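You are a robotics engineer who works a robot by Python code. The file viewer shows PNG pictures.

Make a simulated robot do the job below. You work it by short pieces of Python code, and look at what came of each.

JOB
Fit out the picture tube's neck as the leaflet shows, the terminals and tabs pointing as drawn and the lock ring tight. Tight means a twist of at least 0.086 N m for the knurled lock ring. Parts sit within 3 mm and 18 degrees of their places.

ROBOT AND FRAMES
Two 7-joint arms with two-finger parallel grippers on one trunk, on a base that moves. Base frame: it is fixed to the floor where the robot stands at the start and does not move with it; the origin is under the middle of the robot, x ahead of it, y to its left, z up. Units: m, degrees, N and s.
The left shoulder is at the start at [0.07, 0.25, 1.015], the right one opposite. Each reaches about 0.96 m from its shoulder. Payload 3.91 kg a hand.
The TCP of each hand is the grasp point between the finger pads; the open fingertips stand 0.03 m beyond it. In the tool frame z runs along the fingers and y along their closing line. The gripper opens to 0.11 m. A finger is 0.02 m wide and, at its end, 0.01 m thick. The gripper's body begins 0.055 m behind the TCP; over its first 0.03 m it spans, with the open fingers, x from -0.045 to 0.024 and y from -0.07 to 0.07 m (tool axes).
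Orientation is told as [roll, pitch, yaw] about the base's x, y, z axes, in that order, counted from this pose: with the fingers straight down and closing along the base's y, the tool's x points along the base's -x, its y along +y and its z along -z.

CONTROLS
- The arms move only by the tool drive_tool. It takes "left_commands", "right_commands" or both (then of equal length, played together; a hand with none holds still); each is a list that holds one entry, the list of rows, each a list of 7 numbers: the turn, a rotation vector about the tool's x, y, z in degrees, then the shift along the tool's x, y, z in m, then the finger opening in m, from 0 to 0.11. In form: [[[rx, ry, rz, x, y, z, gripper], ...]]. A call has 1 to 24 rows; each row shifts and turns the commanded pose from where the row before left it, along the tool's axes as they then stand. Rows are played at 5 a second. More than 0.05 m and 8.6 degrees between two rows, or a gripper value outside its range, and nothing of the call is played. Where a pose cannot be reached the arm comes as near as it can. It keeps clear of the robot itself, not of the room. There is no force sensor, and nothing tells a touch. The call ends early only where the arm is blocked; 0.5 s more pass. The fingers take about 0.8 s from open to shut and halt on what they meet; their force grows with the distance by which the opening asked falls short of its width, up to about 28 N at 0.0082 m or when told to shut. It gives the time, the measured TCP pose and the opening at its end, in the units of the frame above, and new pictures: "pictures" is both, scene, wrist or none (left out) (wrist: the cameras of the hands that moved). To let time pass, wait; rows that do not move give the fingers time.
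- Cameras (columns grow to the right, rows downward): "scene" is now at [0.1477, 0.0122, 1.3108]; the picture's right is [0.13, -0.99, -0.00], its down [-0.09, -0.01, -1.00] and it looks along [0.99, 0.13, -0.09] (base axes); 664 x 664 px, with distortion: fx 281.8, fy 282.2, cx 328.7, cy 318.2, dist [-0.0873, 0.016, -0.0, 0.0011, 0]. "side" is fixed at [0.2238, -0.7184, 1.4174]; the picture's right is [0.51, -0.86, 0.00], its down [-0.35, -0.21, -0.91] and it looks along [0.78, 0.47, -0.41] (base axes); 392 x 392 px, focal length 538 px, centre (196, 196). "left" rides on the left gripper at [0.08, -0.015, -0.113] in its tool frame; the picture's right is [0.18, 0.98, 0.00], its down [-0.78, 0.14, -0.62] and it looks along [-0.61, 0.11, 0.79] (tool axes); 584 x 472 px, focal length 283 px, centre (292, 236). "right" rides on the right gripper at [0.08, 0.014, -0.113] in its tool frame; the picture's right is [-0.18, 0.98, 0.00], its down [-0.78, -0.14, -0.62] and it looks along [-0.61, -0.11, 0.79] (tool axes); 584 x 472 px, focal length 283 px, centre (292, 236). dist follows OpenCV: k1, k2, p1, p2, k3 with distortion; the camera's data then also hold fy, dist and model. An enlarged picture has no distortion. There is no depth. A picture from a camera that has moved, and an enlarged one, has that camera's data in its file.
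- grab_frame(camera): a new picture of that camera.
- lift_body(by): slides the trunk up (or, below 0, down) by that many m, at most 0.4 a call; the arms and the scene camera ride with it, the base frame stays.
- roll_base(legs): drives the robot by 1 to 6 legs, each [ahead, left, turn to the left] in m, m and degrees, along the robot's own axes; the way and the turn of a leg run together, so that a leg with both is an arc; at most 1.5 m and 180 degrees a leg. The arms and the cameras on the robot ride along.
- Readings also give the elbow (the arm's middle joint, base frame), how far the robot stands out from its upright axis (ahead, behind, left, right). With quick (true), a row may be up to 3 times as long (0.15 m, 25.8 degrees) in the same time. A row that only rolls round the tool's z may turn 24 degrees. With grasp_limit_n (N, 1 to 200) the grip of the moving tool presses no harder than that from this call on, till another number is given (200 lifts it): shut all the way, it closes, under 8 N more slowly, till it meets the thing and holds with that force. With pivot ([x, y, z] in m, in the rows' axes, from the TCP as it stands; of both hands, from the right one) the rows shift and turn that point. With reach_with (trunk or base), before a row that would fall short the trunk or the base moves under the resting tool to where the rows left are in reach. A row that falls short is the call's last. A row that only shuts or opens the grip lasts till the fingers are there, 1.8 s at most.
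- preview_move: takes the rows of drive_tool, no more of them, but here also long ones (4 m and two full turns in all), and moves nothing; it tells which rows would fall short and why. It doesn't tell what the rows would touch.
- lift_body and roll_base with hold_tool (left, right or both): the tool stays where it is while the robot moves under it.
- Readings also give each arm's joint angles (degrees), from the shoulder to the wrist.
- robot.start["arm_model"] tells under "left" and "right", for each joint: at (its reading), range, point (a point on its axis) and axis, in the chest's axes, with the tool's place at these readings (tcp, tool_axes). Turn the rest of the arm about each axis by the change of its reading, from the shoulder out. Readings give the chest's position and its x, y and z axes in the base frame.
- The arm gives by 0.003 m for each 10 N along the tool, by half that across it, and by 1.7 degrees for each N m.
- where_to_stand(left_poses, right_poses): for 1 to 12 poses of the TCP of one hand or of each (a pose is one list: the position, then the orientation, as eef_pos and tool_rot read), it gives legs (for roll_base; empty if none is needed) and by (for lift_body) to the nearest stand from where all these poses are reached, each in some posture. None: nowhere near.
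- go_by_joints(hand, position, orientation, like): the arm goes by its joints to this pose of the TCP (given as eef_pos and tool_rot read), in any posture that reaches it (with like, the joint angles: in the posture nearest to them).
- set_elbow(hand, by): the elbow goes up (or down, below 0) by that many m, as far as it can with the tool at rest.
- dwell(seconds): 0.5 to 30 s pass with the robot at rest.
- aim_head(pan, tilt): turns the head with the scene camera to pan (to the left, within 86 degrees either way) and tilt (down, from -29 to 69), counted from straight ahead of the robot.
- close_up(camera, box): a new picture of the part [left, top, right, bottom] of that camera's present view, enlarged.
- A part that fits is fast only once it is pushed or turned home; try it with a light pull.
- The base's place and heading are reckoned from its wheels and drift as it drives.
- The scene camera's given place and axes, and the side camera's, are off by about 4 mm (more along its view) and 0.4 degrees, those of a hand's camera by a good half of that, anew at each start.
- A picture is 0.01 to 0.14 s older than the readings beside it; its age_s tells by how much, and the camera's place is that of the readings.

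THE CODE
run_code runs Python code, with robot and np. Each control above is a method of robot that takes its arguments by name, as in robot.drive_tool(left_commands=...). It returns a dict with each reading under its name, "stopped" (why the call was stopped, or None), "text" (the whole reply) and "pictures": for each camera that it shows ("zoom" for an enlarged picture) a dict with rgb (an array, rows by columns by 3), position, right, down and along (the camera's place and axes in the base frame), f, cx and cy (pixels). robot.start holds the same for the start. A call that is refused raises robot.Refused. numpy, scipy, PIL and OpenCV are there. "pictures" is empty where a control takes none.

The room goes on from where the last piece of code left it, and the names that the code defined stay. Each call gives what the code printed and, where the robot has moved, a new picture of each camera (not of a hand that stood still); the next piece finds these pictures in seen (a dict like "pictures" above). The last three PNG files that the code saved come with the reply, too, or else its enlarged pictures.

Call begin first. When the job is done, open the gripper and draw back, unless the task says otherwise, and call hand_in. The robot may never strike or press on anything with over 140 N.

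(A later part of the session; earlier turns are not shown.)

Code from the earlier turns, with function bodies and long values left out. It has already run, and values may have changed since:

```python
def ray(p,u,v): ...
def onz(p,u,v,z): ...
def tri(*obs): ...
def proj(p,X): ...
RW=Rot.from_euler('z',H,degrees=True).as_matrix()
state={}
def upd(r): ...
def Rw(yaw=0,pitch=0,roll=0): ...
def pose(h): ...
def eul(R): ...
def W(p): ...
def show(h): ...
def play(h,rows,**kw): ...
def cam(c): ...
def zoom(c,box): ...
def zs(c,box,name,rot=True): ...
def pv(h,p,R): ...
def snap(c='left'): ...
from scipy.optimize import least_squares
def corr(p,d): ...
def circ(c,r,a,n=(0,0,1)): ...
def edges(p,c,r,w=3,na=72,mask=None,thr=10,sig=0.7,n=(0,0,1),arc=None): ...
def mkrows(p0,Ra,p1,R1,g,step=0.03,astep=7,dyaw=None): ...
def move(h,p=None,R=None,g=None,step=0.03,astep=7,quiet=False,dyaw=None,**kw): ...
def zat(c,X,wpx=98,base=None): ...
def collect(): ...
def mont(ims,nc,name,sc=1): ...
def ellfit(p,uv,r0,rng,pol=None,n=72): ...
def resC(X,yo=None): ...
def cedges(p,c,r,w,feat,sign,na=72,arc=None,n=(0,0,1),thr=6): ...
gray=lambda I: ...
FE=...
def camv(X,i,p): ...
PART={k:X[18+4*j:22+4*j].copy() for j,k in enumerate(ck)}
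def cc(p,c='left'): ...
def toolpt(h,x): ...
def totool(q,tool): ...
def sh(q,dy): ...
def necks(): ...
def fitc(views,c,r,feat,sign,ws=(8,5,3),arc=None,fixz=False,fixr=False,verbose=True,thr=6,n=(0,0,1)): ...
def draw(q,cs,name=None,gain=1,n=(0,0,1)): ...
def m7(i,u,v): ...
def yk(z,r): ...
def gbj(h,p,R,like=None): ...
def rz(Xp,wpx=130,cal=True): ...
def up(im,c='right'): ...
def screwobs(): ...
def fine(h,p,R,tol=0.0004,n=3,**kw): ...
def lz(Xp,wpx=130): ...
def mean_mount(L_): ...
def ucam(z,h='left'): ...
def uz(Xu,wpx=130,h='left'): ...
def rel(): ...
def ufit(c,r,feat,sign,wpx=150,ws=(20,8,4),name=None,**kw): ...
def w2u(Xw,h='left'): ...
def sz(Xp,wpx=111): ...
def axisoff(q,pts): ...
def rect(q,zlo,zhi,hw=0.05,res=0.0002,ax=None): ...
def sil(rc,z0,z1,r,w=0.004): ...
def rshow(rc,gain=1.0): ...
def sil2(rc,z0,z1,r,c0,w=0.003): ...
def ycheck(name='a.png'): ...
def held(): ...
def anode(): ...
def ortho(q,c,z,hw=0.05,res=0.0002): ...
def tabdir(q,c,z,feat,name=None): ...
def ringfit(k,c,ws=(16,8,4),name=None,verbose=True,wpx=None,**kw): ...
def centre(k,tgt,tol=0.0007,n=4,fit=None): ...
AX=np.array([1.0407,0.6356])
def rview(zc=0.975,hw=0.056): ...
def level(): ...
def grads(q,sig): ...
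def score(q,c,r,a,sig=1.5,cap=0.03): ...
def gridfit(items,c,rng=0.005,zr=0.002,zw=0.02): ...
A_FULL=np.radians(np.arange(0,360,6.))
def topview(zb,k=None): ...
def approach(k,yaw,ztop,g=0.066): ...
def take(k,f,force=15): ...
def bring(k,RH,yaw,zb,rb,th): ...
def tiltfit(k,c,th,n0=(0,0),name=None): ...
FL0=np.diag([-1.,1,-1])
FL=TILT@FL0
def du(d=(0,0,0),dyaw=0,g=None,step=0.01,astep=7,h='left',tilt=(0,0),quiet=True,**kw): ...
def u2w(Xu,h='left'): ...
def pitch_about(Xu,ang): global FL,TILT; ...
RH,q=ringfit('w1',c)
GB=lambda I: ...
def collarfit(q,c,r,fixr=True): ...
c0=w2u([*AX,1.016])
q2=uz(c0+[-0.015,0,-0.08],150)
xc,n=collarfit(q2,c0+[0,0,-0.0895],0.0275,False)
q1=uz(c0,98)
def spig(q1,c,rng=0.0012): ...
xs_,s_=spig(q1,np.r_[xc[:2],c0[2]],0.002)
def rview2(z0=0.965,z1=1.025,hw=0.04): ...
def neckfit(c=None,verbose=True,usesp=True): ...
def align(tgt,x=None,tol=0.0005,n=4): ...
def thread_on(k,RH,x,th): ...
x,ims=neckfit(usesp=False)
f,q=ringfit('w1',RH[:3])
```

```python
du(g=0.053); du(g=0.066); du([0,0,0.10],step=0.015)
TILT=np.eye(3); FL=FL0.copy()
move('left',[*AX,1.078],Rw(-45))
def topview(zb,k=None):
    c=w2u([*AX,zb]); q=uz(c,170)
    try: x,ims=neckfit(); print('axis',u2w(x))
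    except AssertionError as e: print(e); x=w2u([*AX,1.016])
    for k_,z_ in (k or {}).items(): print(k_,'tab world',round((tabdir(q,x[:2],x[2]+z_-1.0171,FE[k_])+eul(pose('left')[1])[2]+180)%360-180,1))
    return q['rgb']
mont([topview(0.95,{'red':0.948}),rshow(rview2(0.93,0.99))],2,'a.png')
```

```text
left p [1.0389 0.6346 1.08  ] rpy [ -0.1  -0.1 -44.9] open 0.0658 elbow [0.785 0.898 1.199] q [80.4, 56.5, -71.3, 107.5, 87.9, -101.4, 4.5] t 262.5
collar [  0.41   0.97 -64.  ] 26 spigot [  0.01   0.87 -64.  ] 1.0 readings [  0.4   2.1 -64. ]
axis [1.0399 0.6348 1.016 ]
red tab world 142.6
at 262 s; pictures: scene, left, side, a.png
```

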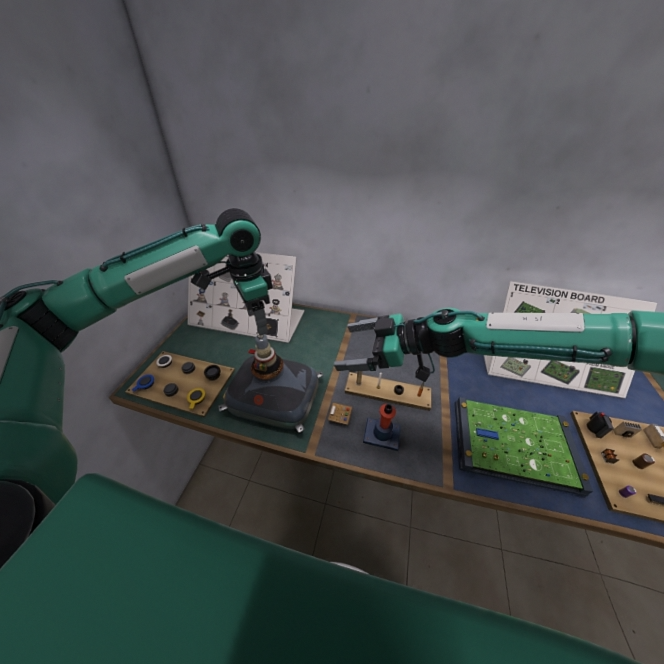

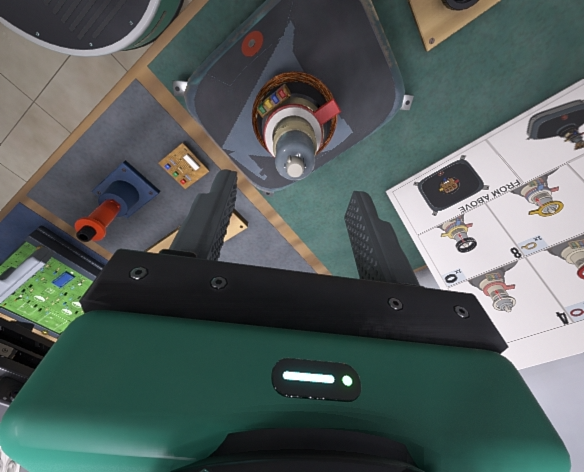

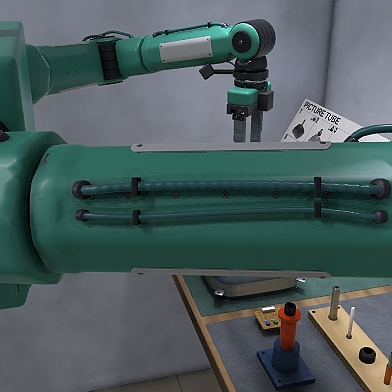

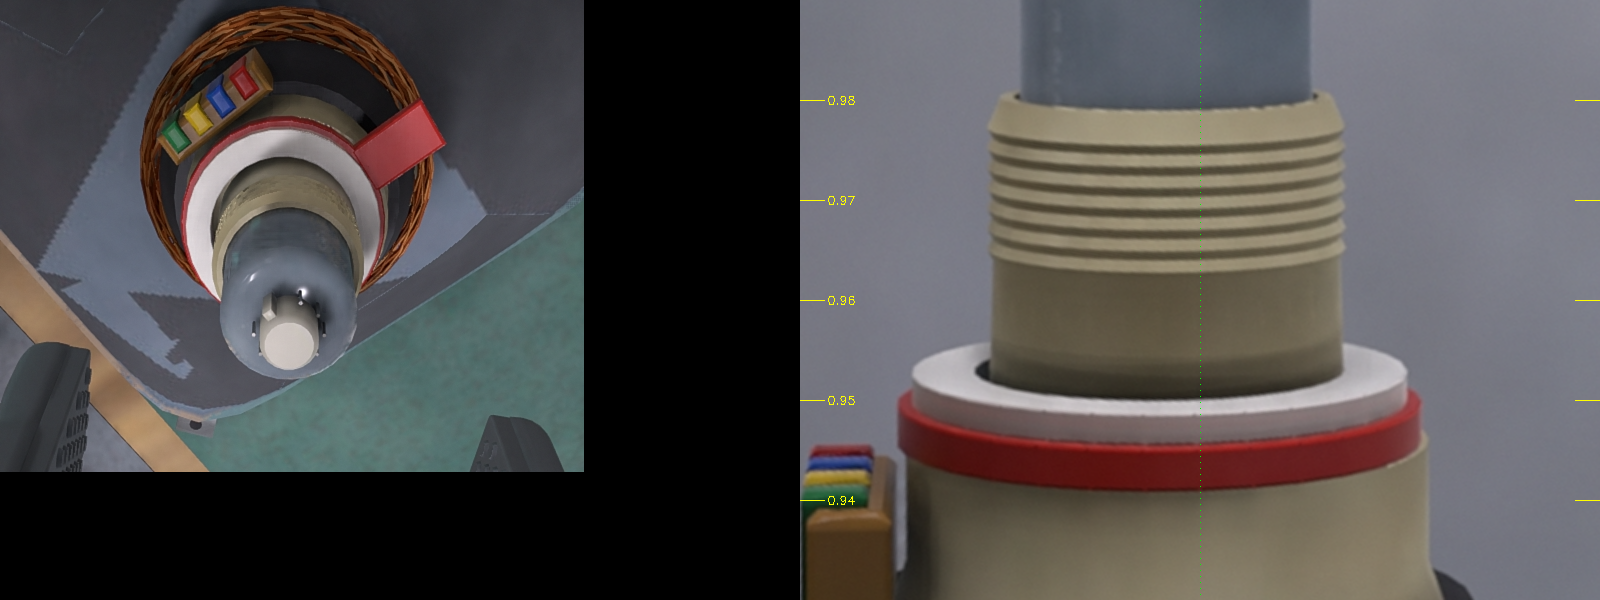

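```python
AX=np.array([1.0402,0.6348])
move('left',[1.0,0.90,1.05],Rw(-18.3))
move('left',[0.962,1.01,0.90],Rw(-18.3)); print(state['stands out'],RW.T@np.array([*state['robot x, y, heading'][:2],0]))
```

```text
left p [1.0037 0.8992 1.0512] rpy [ -0.2   0.1 -18.5] open 0.0658 elbow [0.637 0.963 1.206] q [74.5, 79.9, -68.8, 94.2, 87.8, -96.0, -5.2] t 264.9
left p [0.9592 1.0123 0.899 ] rpy [  0.4  -0.  -18.5] open 0.0658 elbow [0.602 0.969 1.192] q [57.3, 84.3, -72.6, 81.7, 88.6, -74.3, -21.8] t 266.8
[0.628, 0.29, 0.748, 0.493] [0.4815 0.3169 0.    ]
at 267 s; pictures: scene, left, side
```

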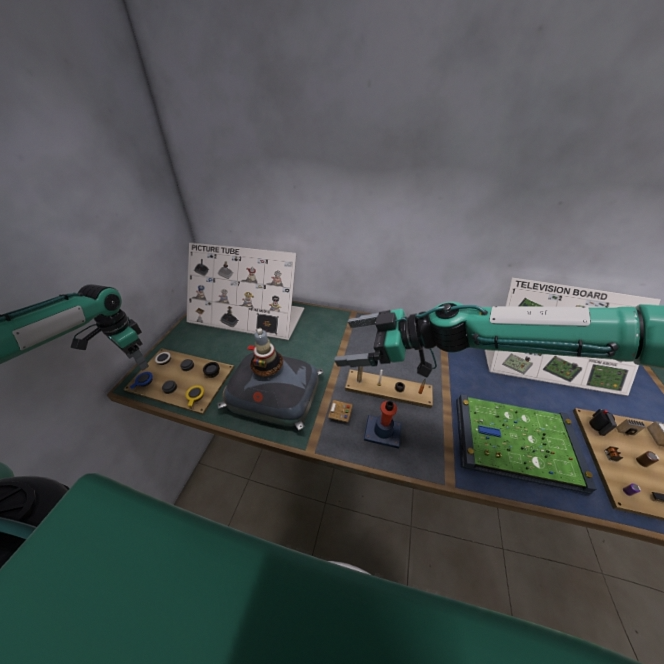

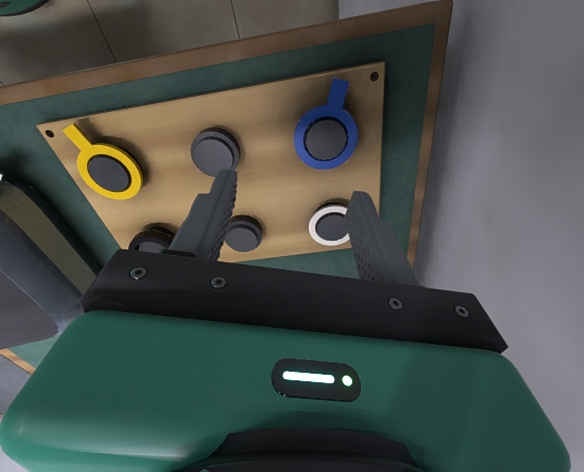

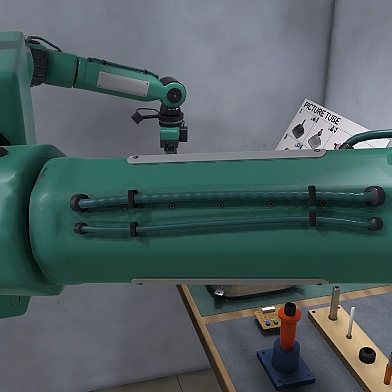

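```python
def approach2(k,yaw,ztop):
    move('left',np.r_[PART[k][:2],0.86],Rw(yaw))
    f,q=ringfit(k,w2u(PART[k][:3])); assert np.linalg.norm(f[:3]-w2u(PART[k][:3]))<0.005
    du([f[0],f[1],f[2]+0.04],tilt=level()*0.8); f,q=ringfit(k,[0,0,-0.04]); assert np.linalg.norm(f[:3]-[0,0,-0.04])<0.005
    du([f[0]-0.0005,f[1]+0.0003,f[2]-ztop],step=0.004)
    f,q=centre(k,np.array([0.0005,-0.0002,ztop])); show('left'); draw(q,[f],'c.png'); assert np.linalg.norm(f[:3]-[0.0005,0,ztop])<0.0015; return f
f=approach2('blue',-18.3,-0.024); print(state['stands out'])
RH,td=take('blue',f)
```

```text
left p [0.9655 1.0416 0.8578] rpy [  0.2   0.  -18. ] open 0.0658 elbow [0.618 0.963 1.174] q [54.4, 80.6, -73.4, 72.7, 90.1, -70.4, -27.2] t 267.8
fit [-0.0032 -0.0037 -0.0717  0.026 ] [(72, 0.05)]
fit [ 0.0026  0.0021 -0.042   0.026 ] [(72, 0.06)]
fit [ 0.0001 -0.0014 -0.025   0.026 ] [(72, 0.05)]
fit [ 0.0005 -0.0005 -0.0246  0.026 ] [(72, 0.05)]
left p [0.9606 1.0406 0.81  ] rpy [ -0.1   0.1 -18. ] open 0.0658 elbow [0.631 0.959 1.163] q [53.4, 78.3, -78.4, 69.8, 91.8, -64.6, -28.1] t 271.3
[0.628, 0.29, 0.776, 0.492]
opening 0.0497
fit [ 0.0008 -0.0001 -0.0255  0.026 ] [(70, 0.06)]
fit [ 0.0014  0.     -0.0263  0.026 ] [(72, 0.11)]
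left p [0.9597 1.0401 0.8641] rpy [ -0.1   0.  -18. ] open 0.0497 elbow [0.615 0.962 1.18 ] q [56.4, 81.8, -75.5, 74.1, 90.8, -70.6, -26.8] t 275.3
tab 179.5622296714723
at 275 s; pictures: scene, left, side, c.png, a.png
```

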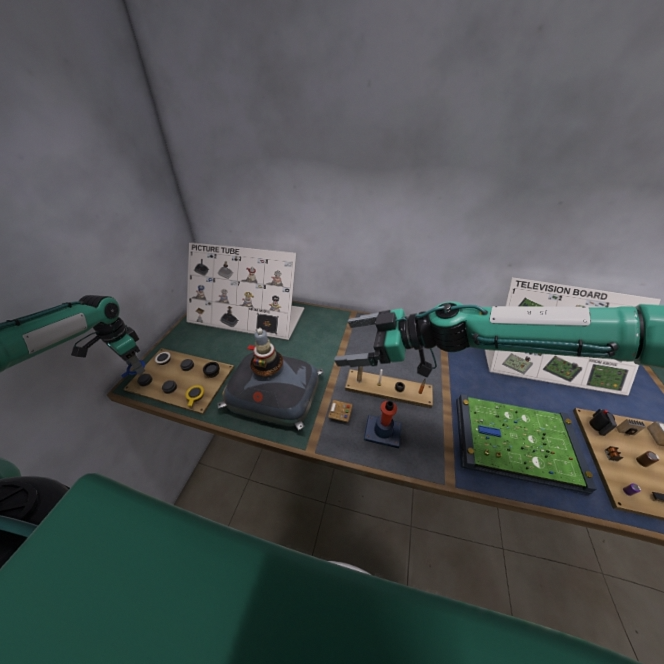

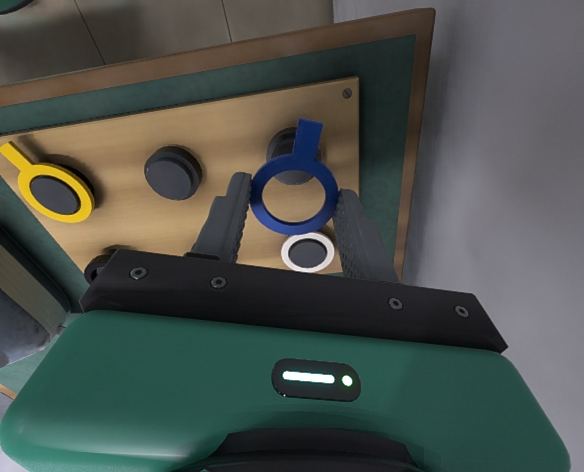

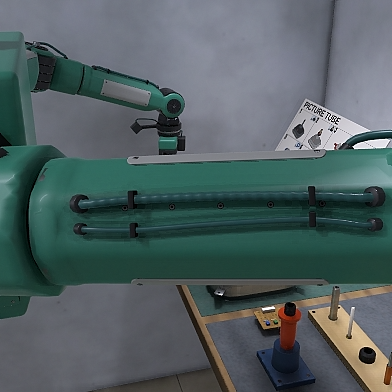

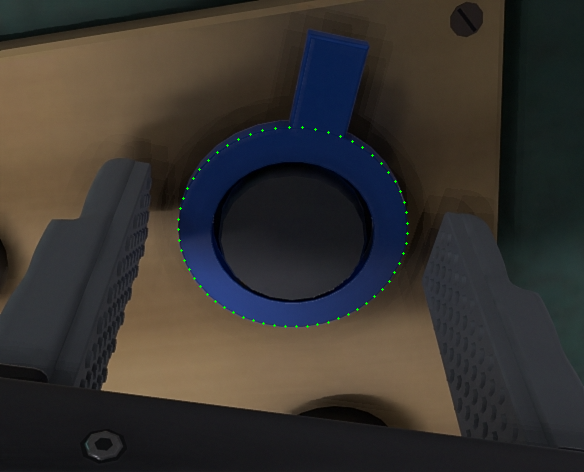

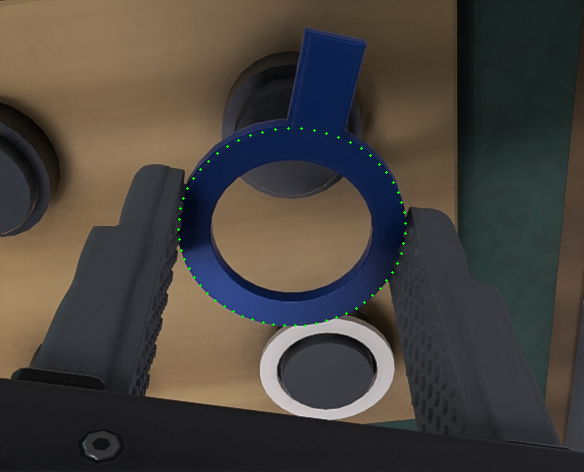

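```python
RH,q=ringfit('blue',[0.0004,0,-0.0247],fixz=True)
CARC=((108,148),(212,252))
def collarfit(q,c,r,fixr=True):
    x=np.r_[c,r]
    for w in(22,10,4):
        e=np.vstack([cedges(q,x[:3],x[3],w,GB,-1,arc=a,na=30,thr=4) for a in CARC])
        def rs(y):
            return np.r_[((proj(q,circ([y[0],y[1],c[2]],y[2],e[:,0]))-e[:,1:3])*e[:,3:5]).sum(1)*0.17,(y[2]-r)*(1e6 if fixr else 1)]
        s=least_squares(rs,x[[0,1,3]],loss='cauchy',f_scale=0.15,x_scale=0.001); x[[0,1,3]]=s.x
    return x,int((abs(s.fun)<0.25).sum())
move('left',[1.02,0.87,1.075],Rw(-10),step=0.025)
move('left',[*AX,1.075],Rw(1.0),step=0.025)
du([0,0,-0.022],tilt=level()*0.8,step=0.005); show('left')
x,ims=neckfit(); mont(ims+[rshow(rview())],3,'a.png')
```

```text
fit [ 0.0001 -0.0002 -0.0247  0.026 ] [(66, 0.06)]
left p [1.0207 0.8677 1.0752] rpy [  0.1   0.  -10.3] open 0.0497 elbow [0.667 0.956 1.196] q [72.6, 75.4, -62.0, 94.4, 86.3, -101.3, 6.9] t 278.3
left p [1.0412 0.6372 1.0765] rpy [-0.2  0.2  1.1] open 0.0497 elbow [0.789 0.895 1.172] q [77.4, 55.5, -65.5, 106.7, 87.2, -105.3, 50.0] t 280.8
left p [1.0424 0.6373 1.0548] rpy [-0.1 -0.2  1.3] open 0.0497 elbow [0.785 0.892 1.165] q [75.4, 55.7, -66.2, 107.0, 85.2, -103.2, 49.7] t 282.1
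collar [ -2.43  -1.63 -38.8 ] 56 spigot [ -2.73  -1.83 -38.8 ] 0.99 readings [ -2.4  -2.4 -38.8]
at 282 s; pictures: scene, left, side, a.png
```

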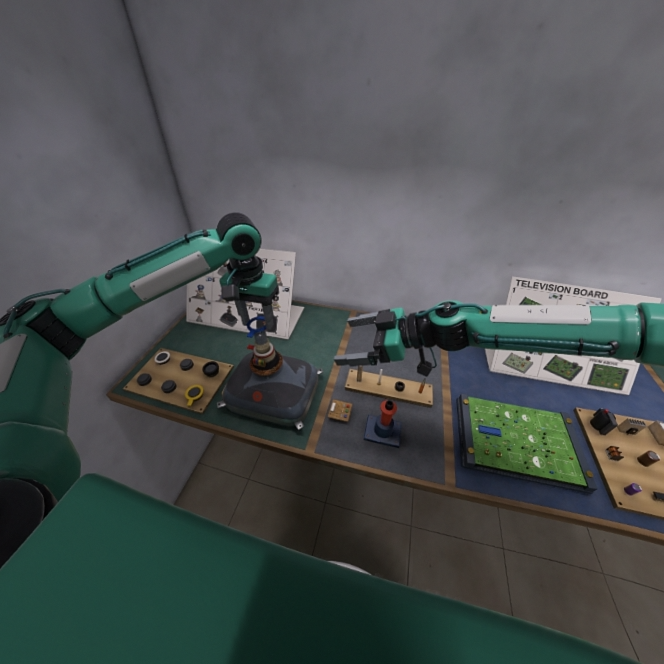

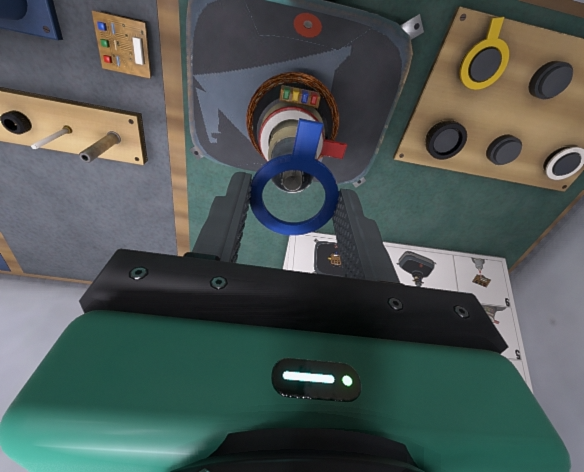

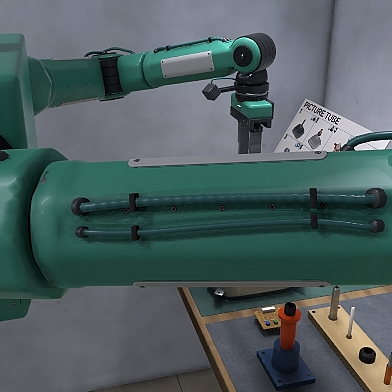

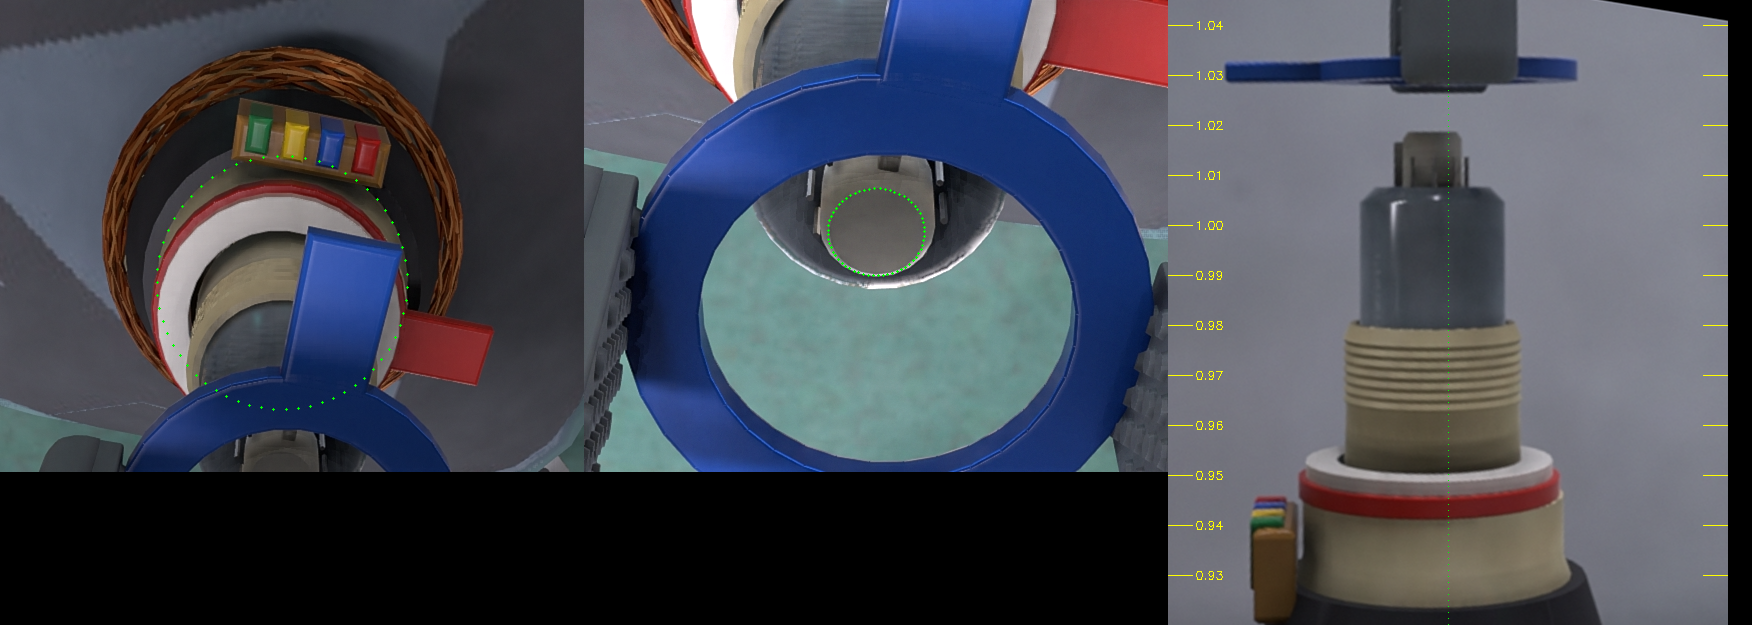

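```python
RH[0]=0.0004
def lower_to_sleeve(RH,x,th):
    e=x[:2]-RH[:2]; du([*(e*0.85),-0.008],step=0.004)
    x,ims=neckfit(usesp=False); e=x[:2]-RH[:2]; assert np.linalg.norm(e)<0.0025
    d=(x[2]-0.039+0.003)-(RH[2]-th)
    du([*(e*0.6),d],step=0.005); show('left')
    x,ims=align(RH[:2]); mont(ims+[rshow(rview2(hw=0.045))],3,'a.png'); return x
x=lower_to_sleeve(RH,x,0.004)
```

```text
collar [  0.58  -0.73 -30.9 ] 52 spigot [  0.58  -0.73 -30.9 ] 1 readings [  0.4   0.1 -30.9]
left p [1.0401 0.6363 1.0077] rpy [-0.1 -0.2  1.3] open 0.0497 elbow [0.774 0.895 1.145] q [70.9, 56.2, -67.7, 107.6, 81.5, -98.7, 49.3] t 285.0
collar [ 0.49 -1.19  8.3 ] 56 spigot [ 0.39 -1.39  8.3 ] 0.94 readings [ 0.1 -1.5  8.3]
collar [ 0.11 -0.06  8.  ] 57 spigot [-0.29 -0.26  8.  ] 0.93 readings [-0.2  0.4  8. ]
at 286 s; pictures: scene, left, side
```

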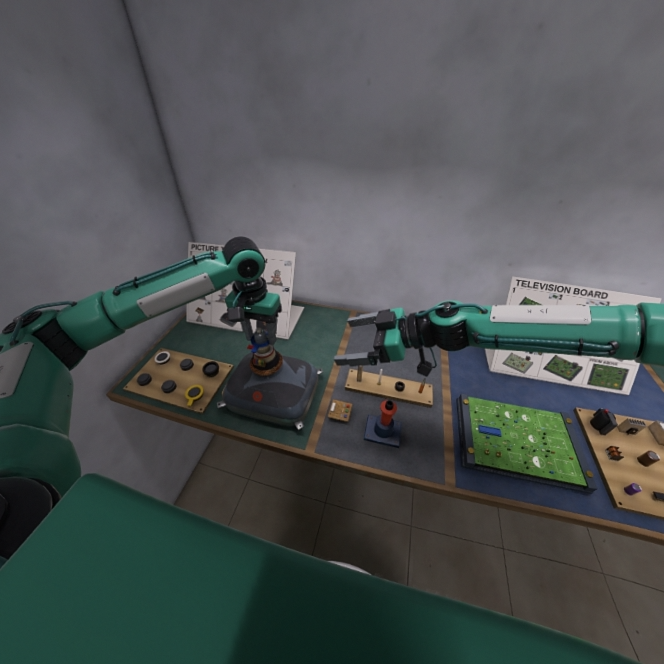

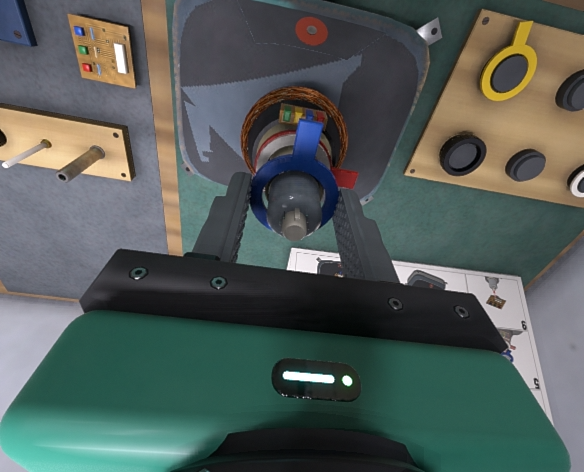

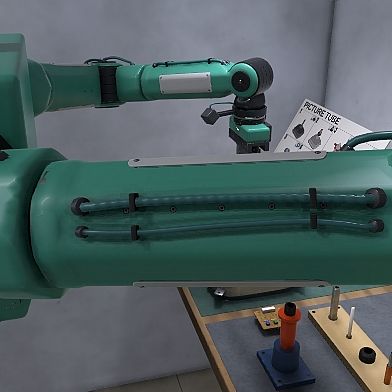

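```python
x=thread_on('blue',RH,x,0.004)
```

```text
left p [1.041  0.6339 0.9997] rpy [-0.1 -0.2  1.3] open 0.0497 elbow [0.777 0.897 1.14 ] q [70.2, 56.0, -67.9, 107.6, 80.9, -98.1, 49.5] t 287.6
collar [ 0.43  0.88 16.3 ] 60 spigot [-0.27  0.68 16.3 ] 0.96 readings [-0.7  0.8 16.3]
fit [ 0.0013 -0.     -0.0261  0.026 ] [(44, 0.1)]
at 288 s; pictures: scene, left, side, b.png
```

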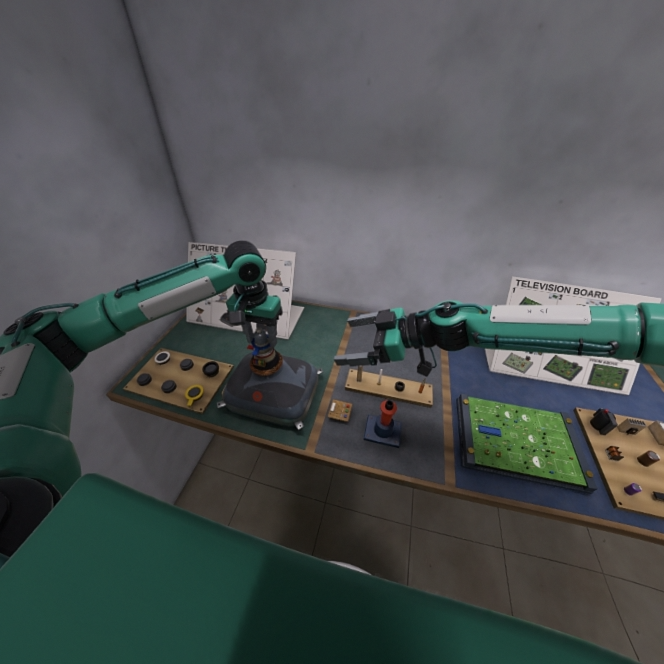

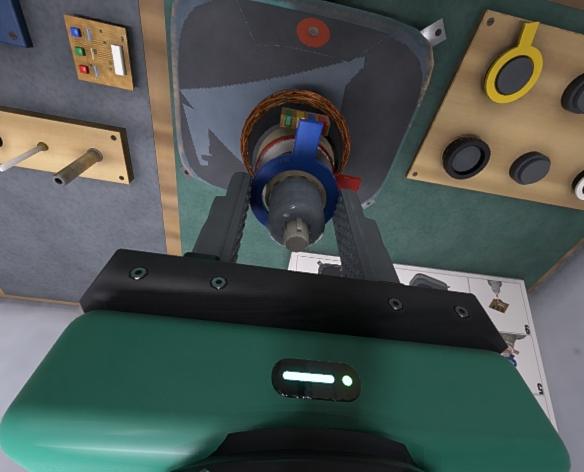

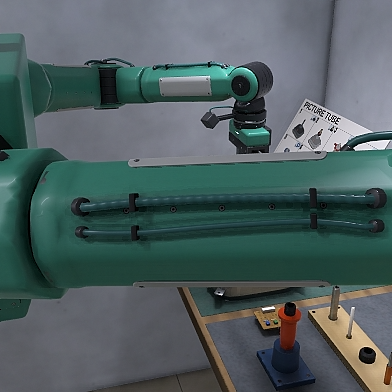

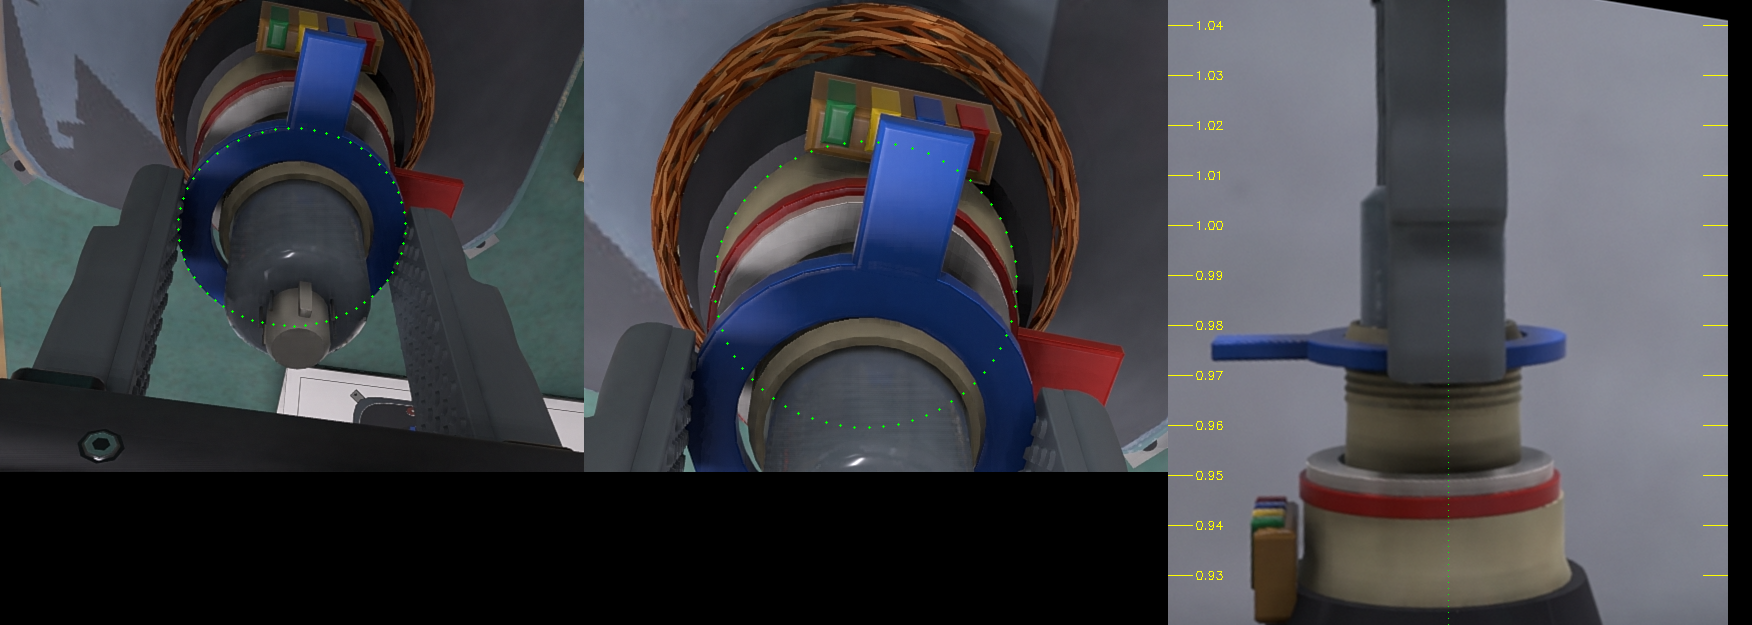

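```python
du([-0.0002,0.0005,-0.010],step=0.0015); f,q=ringfit('blue',RH[:3],fixz=True)
du([0,0,-0.0097],step=0.0015); f,q=ringfit('blue',RH[:3],fixz=True); show('left')
im1=rshow(rview2(0.93,0.99,0.05))
assert np.linalg.norm(f[:2]-RH[:2])<0.0015
du(g=0.056); du(g=0.066); du([0,0,0.10],step=0.015)
mont([im1,rshow(rview2(0.93,0.99,0.05)),topview(0.955,{'blue':0.955})],2,'a.png',0.8)
```

```text
fit [ 0.     -0.0003 -0.0247  0.026 ] [(41, 0.1)]
fit [ 0.     -0.0003 -0.0247  0.026 ] [(35, 0.17)]
left p [1.0396 0.6348 0.9809] rpy [-0.2 -0.2  1.3] open 0.0497 elbow [0.775 0.895 1.135] q [68.4, 56.2, -68.5, 107.3, 79.4, -96.2, 49.0] t 291.4
collar [  0.95   0.54 -63.9 ] 61 spigot [  0.65   0.34 -63.9 ] 0.88 readings [  0.4  -1.  -63.9]
axis [1.0408 0.6362 1.016 ]
blue tab world -179.9
at 294 s; pictures: scene, left, side, a.png
```

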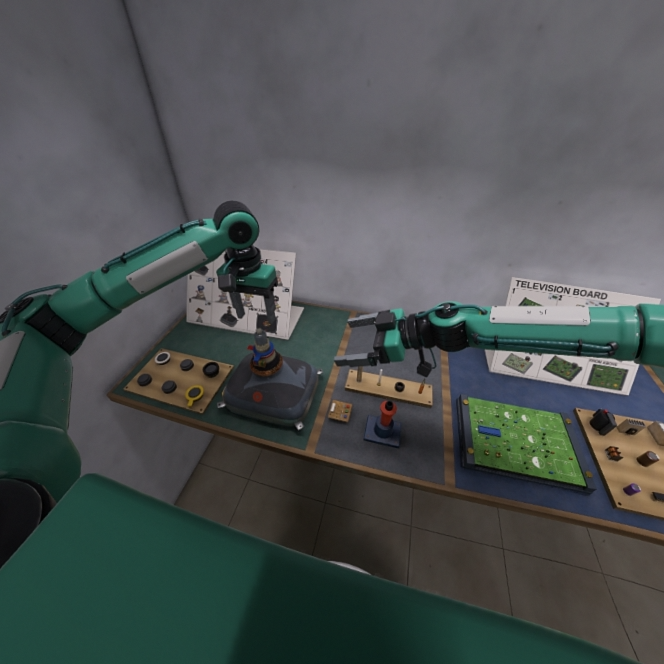

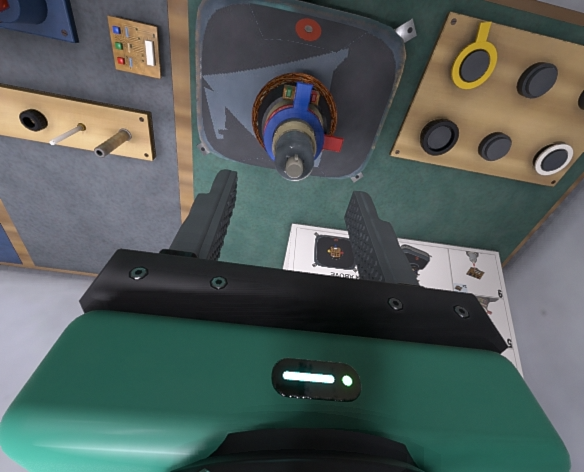

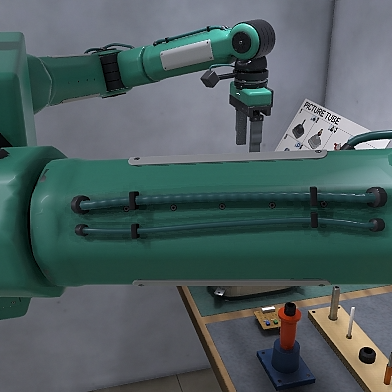

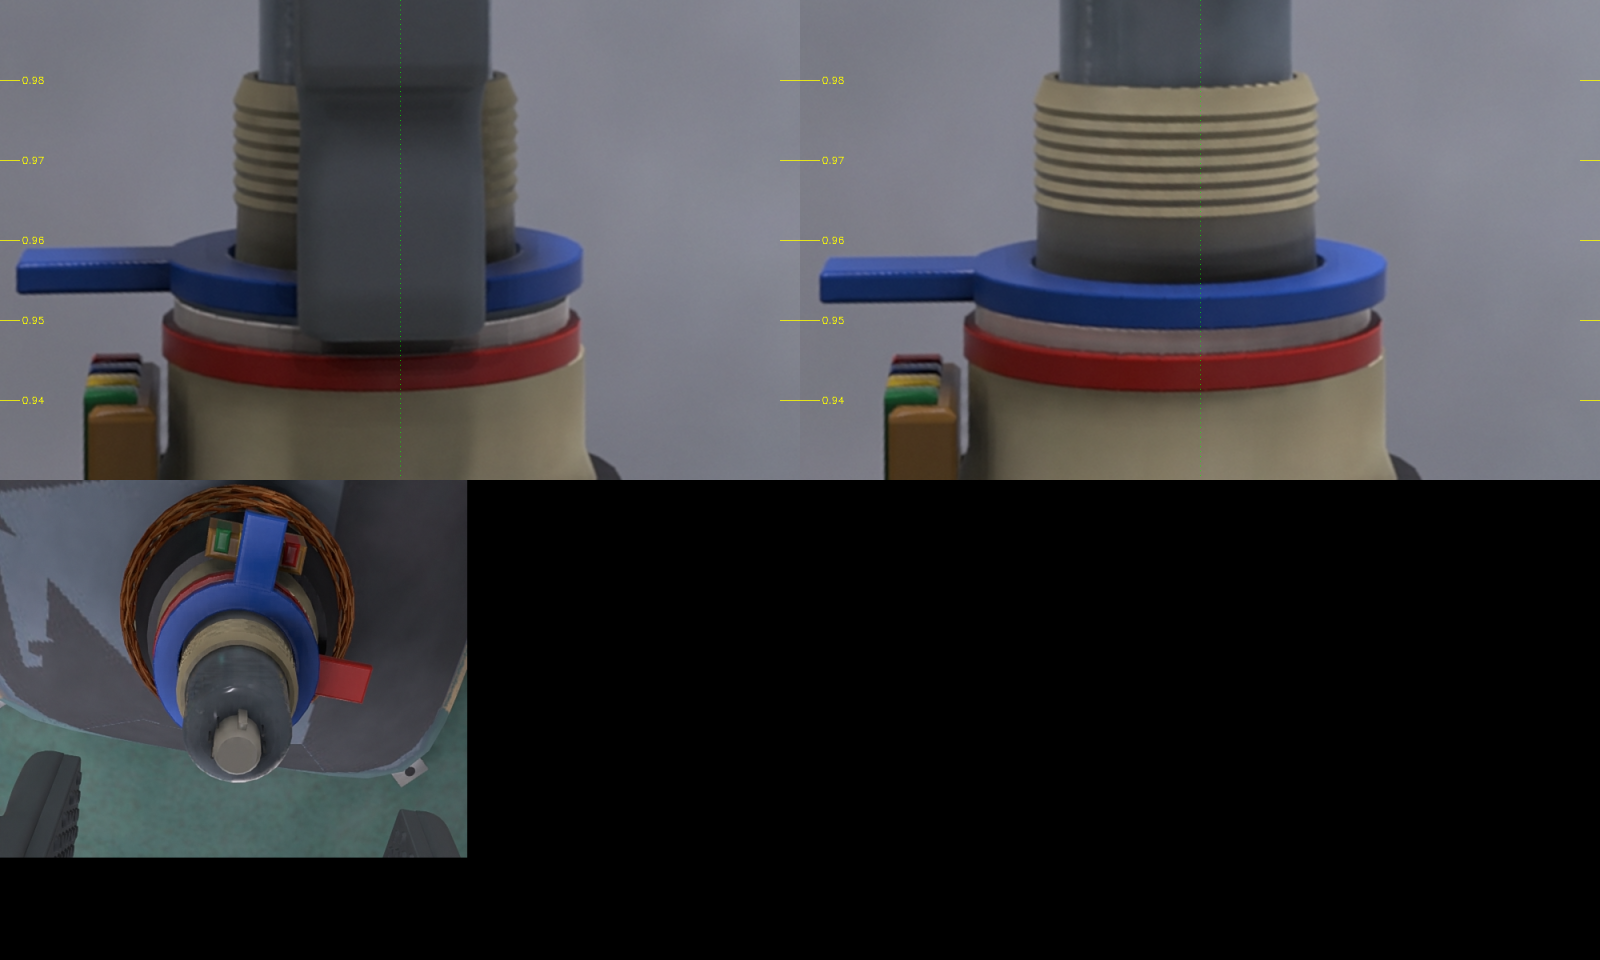

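```python
move('left',[1.04,0.90,1.05],Rw(0))
f=approach2('w2',0,-0.025); zt=f[2]
RH,td=take('w2',f); RH,q=ringfit('w2',[0.0004,0,zt-0.0002],fixz=True)
assert state['left_opening']>0.044
move('left',[1.02,0.87,1.075],Rw(0),step=0.025)
move('left',[*AX,1.075],Rw(0.6),step=0.025)
du([0,0,-0.022],tilt=level()*0.8,step=0.005); show('left')
x,ims=neckfit(); mont(ims+[rshow(rview())],3,'a.png')
```

```text
left p [1.0386 0.8988 1.0519] rpy [0.1 0.2 0.5] open 0.0657 elbow [0.673 0.954 1.185] q [74.2, 74.1, -64.9, 87.7, 85.2, -99.6, 12.4] t 296.9
left p [1.0528 1.0465 0.8579] rpy [-0.2  0.  -0.4] open 0.0657 elbow [0.704 0.931 1.132] q [61.7, 66.9, -71.0, 53.9, 85.7, -77.5, -15.3] t 299.1
fit [-0.0032 -0.0053 -0.0734  0.0245] [(72, 0.05)]
fit [-0.0006  0.0016 -0.0398  0.0245] [(72, 0.05)]
fit [ 0.0013  0.0013 -0.0253  0.0245] [(72, 0.04)]
fit [ 0.0005 -0.0003 -0.0257  0.0245] [(72, 0.05)]
left p [1.0509 1.0404 0.8098] rpy [-0.2  0.  -0.4] open 0.0657 elbow [0.712 0.925 1.116] q [56.4, 64.2, -70.3, 50.7, 86.2, -72.4, -16.3] t 302.5
opening 0.0471
fit [ 0.0015 -0.0001 -0.0265  0.0245] [(59, 0.06)]
fit [ 0.0017 -0.0002 -0.0268  0.0245] [(53, 0.06)]
left p [1.0505 1.0401 0.8644] rpy [-0.1 -0.1 -0.4] open 0.0471 elbow [0.698 0.934 1.137] q [59.7, 67.6, -68.7, 56.3, 84.6, -77.8, -13.7] t 306.7
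tab None
fit [ 0.001  -0.0003 -0.0259  0.0245] [(53, 0.05)]
left p [1.0211 0.8686 1.073 ] rpy [ 0.1 -0.2  0.2] open 0.0471 elbow [0.663 0.958 1.194] q [78.4, 76.0, -67.7, 94.6, 87.8, -101.0, 17.4] t 309.4
left p [1.0393 0.6342 1.0725] rpy [ 0.2 -0.1  0.6] open 0.0471 elbow [0.786 0.893 1.177] q [79.3, 55.8, -68.4, 107.3, 87.6, -103.9, 50.2] t 312.5
left p [1.0384 0.6355 1.0497] rpy [ 0.2 -0.2  0.5] open 0.0471 elbow [0.783 0.895 1.17 ] q [77.2, 56.3, -69.1, 107.8, 85.9, -101.8, 49.8] t 313.8
collar [  2.31  -0.31 -33.7 ] 59 spigot [  1.51  -0.41 -33.7 ] 0.96 readings [  1.7  -0.8 -33.7]
at 314 s; pictures: scene, left, side, c.png, a.png
```

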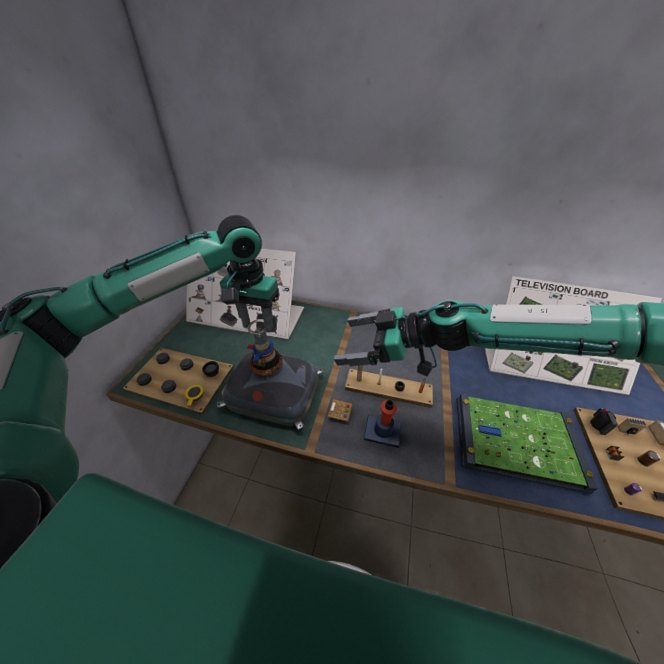

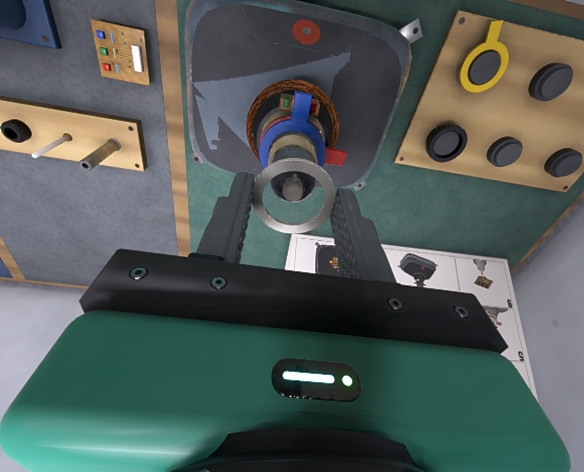

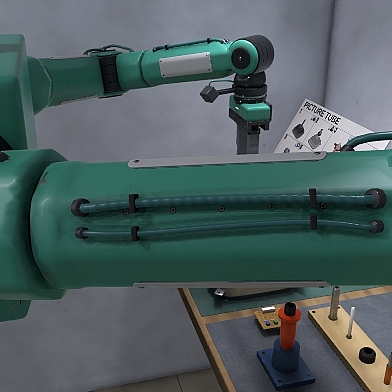

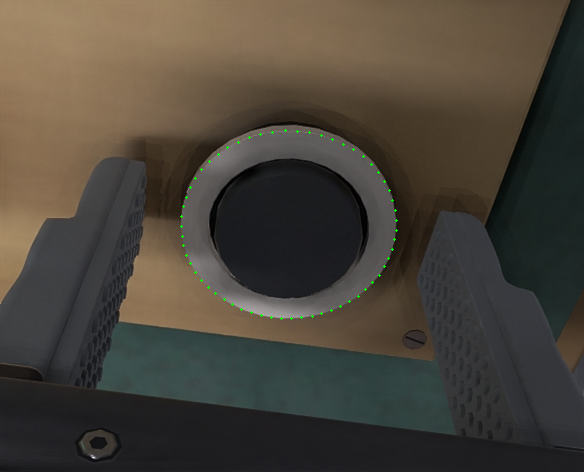

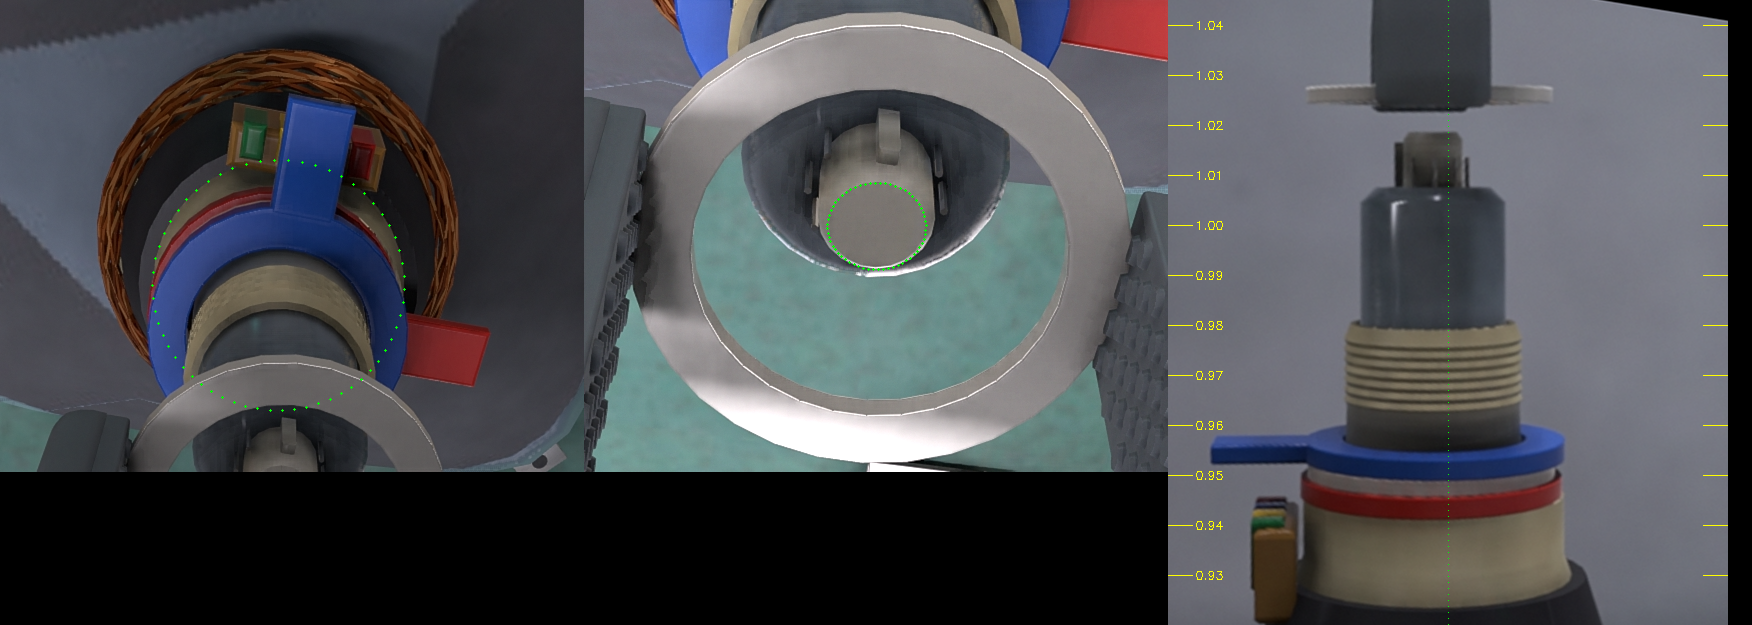

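```python
RH0=RH.copy(); RH[0]+=0.0005
def lower_to_sleeve(RH,x,th,gap=0.003):
    e=x[:2]-RH[:2]; du([*(e*0.85),-0.008],step=0.004)
    x,ims=neckfit(usesp=False); e=x[:2]-RH[:2]; assert np.linalg.norm(e)<0.0025
    d=(x[2]-0.039+gap)-(RH[2]-th)
    du([*(e*0.6),d],step=0.005); show('left')
    x,ims=align(RH[:2]); mont(ims+[rshow(rview())],3,'a.png'); return x
x=lower_to_sleeve(RH,x,0.003)
x=thread_on('w2',RH,x,0.003)
```

```text
collar [  0.77   0.33 -26.  ] 61 spigot [  0.77   0.33 -26.  ] 1 readings [  0.4  -0.4 -26. ]
left p [1.0396 0.6334 1.009 ] rpy [ 0.2 -0.2  0.6] open 0.0471 elbow [0.778 0.895 1.152] q [73.4, 56.4, -70.4, 107.7, 82.6, -98.1, 49.3] t 316.4
collar [1.02 0.22 6.99] 59 spigot [-0.18  0.02  6.99] 0.92 readings [0.7 1.4 7. ]
left p [1.0386 0.634  1.0016] rpy [ 0.2 -0.2  0.6] open 0.0471 elbow [0.778 0.894 1.152] q [72.6, 56.5, -70.7, 107.7, 81.9, -97.3, 49.2] t 318.5
collar [ 1.69  0.14 14.39] 59 spigot [ 1.39  0.04 14.39] 0.96 readings [ 1.6  0.8 14.4]
fit [-0.001  -0.0012 -0.0234  0.0245] [(16, 0.08)]
at 319 s; pictures: scene, left, side, a.png, b.png
```

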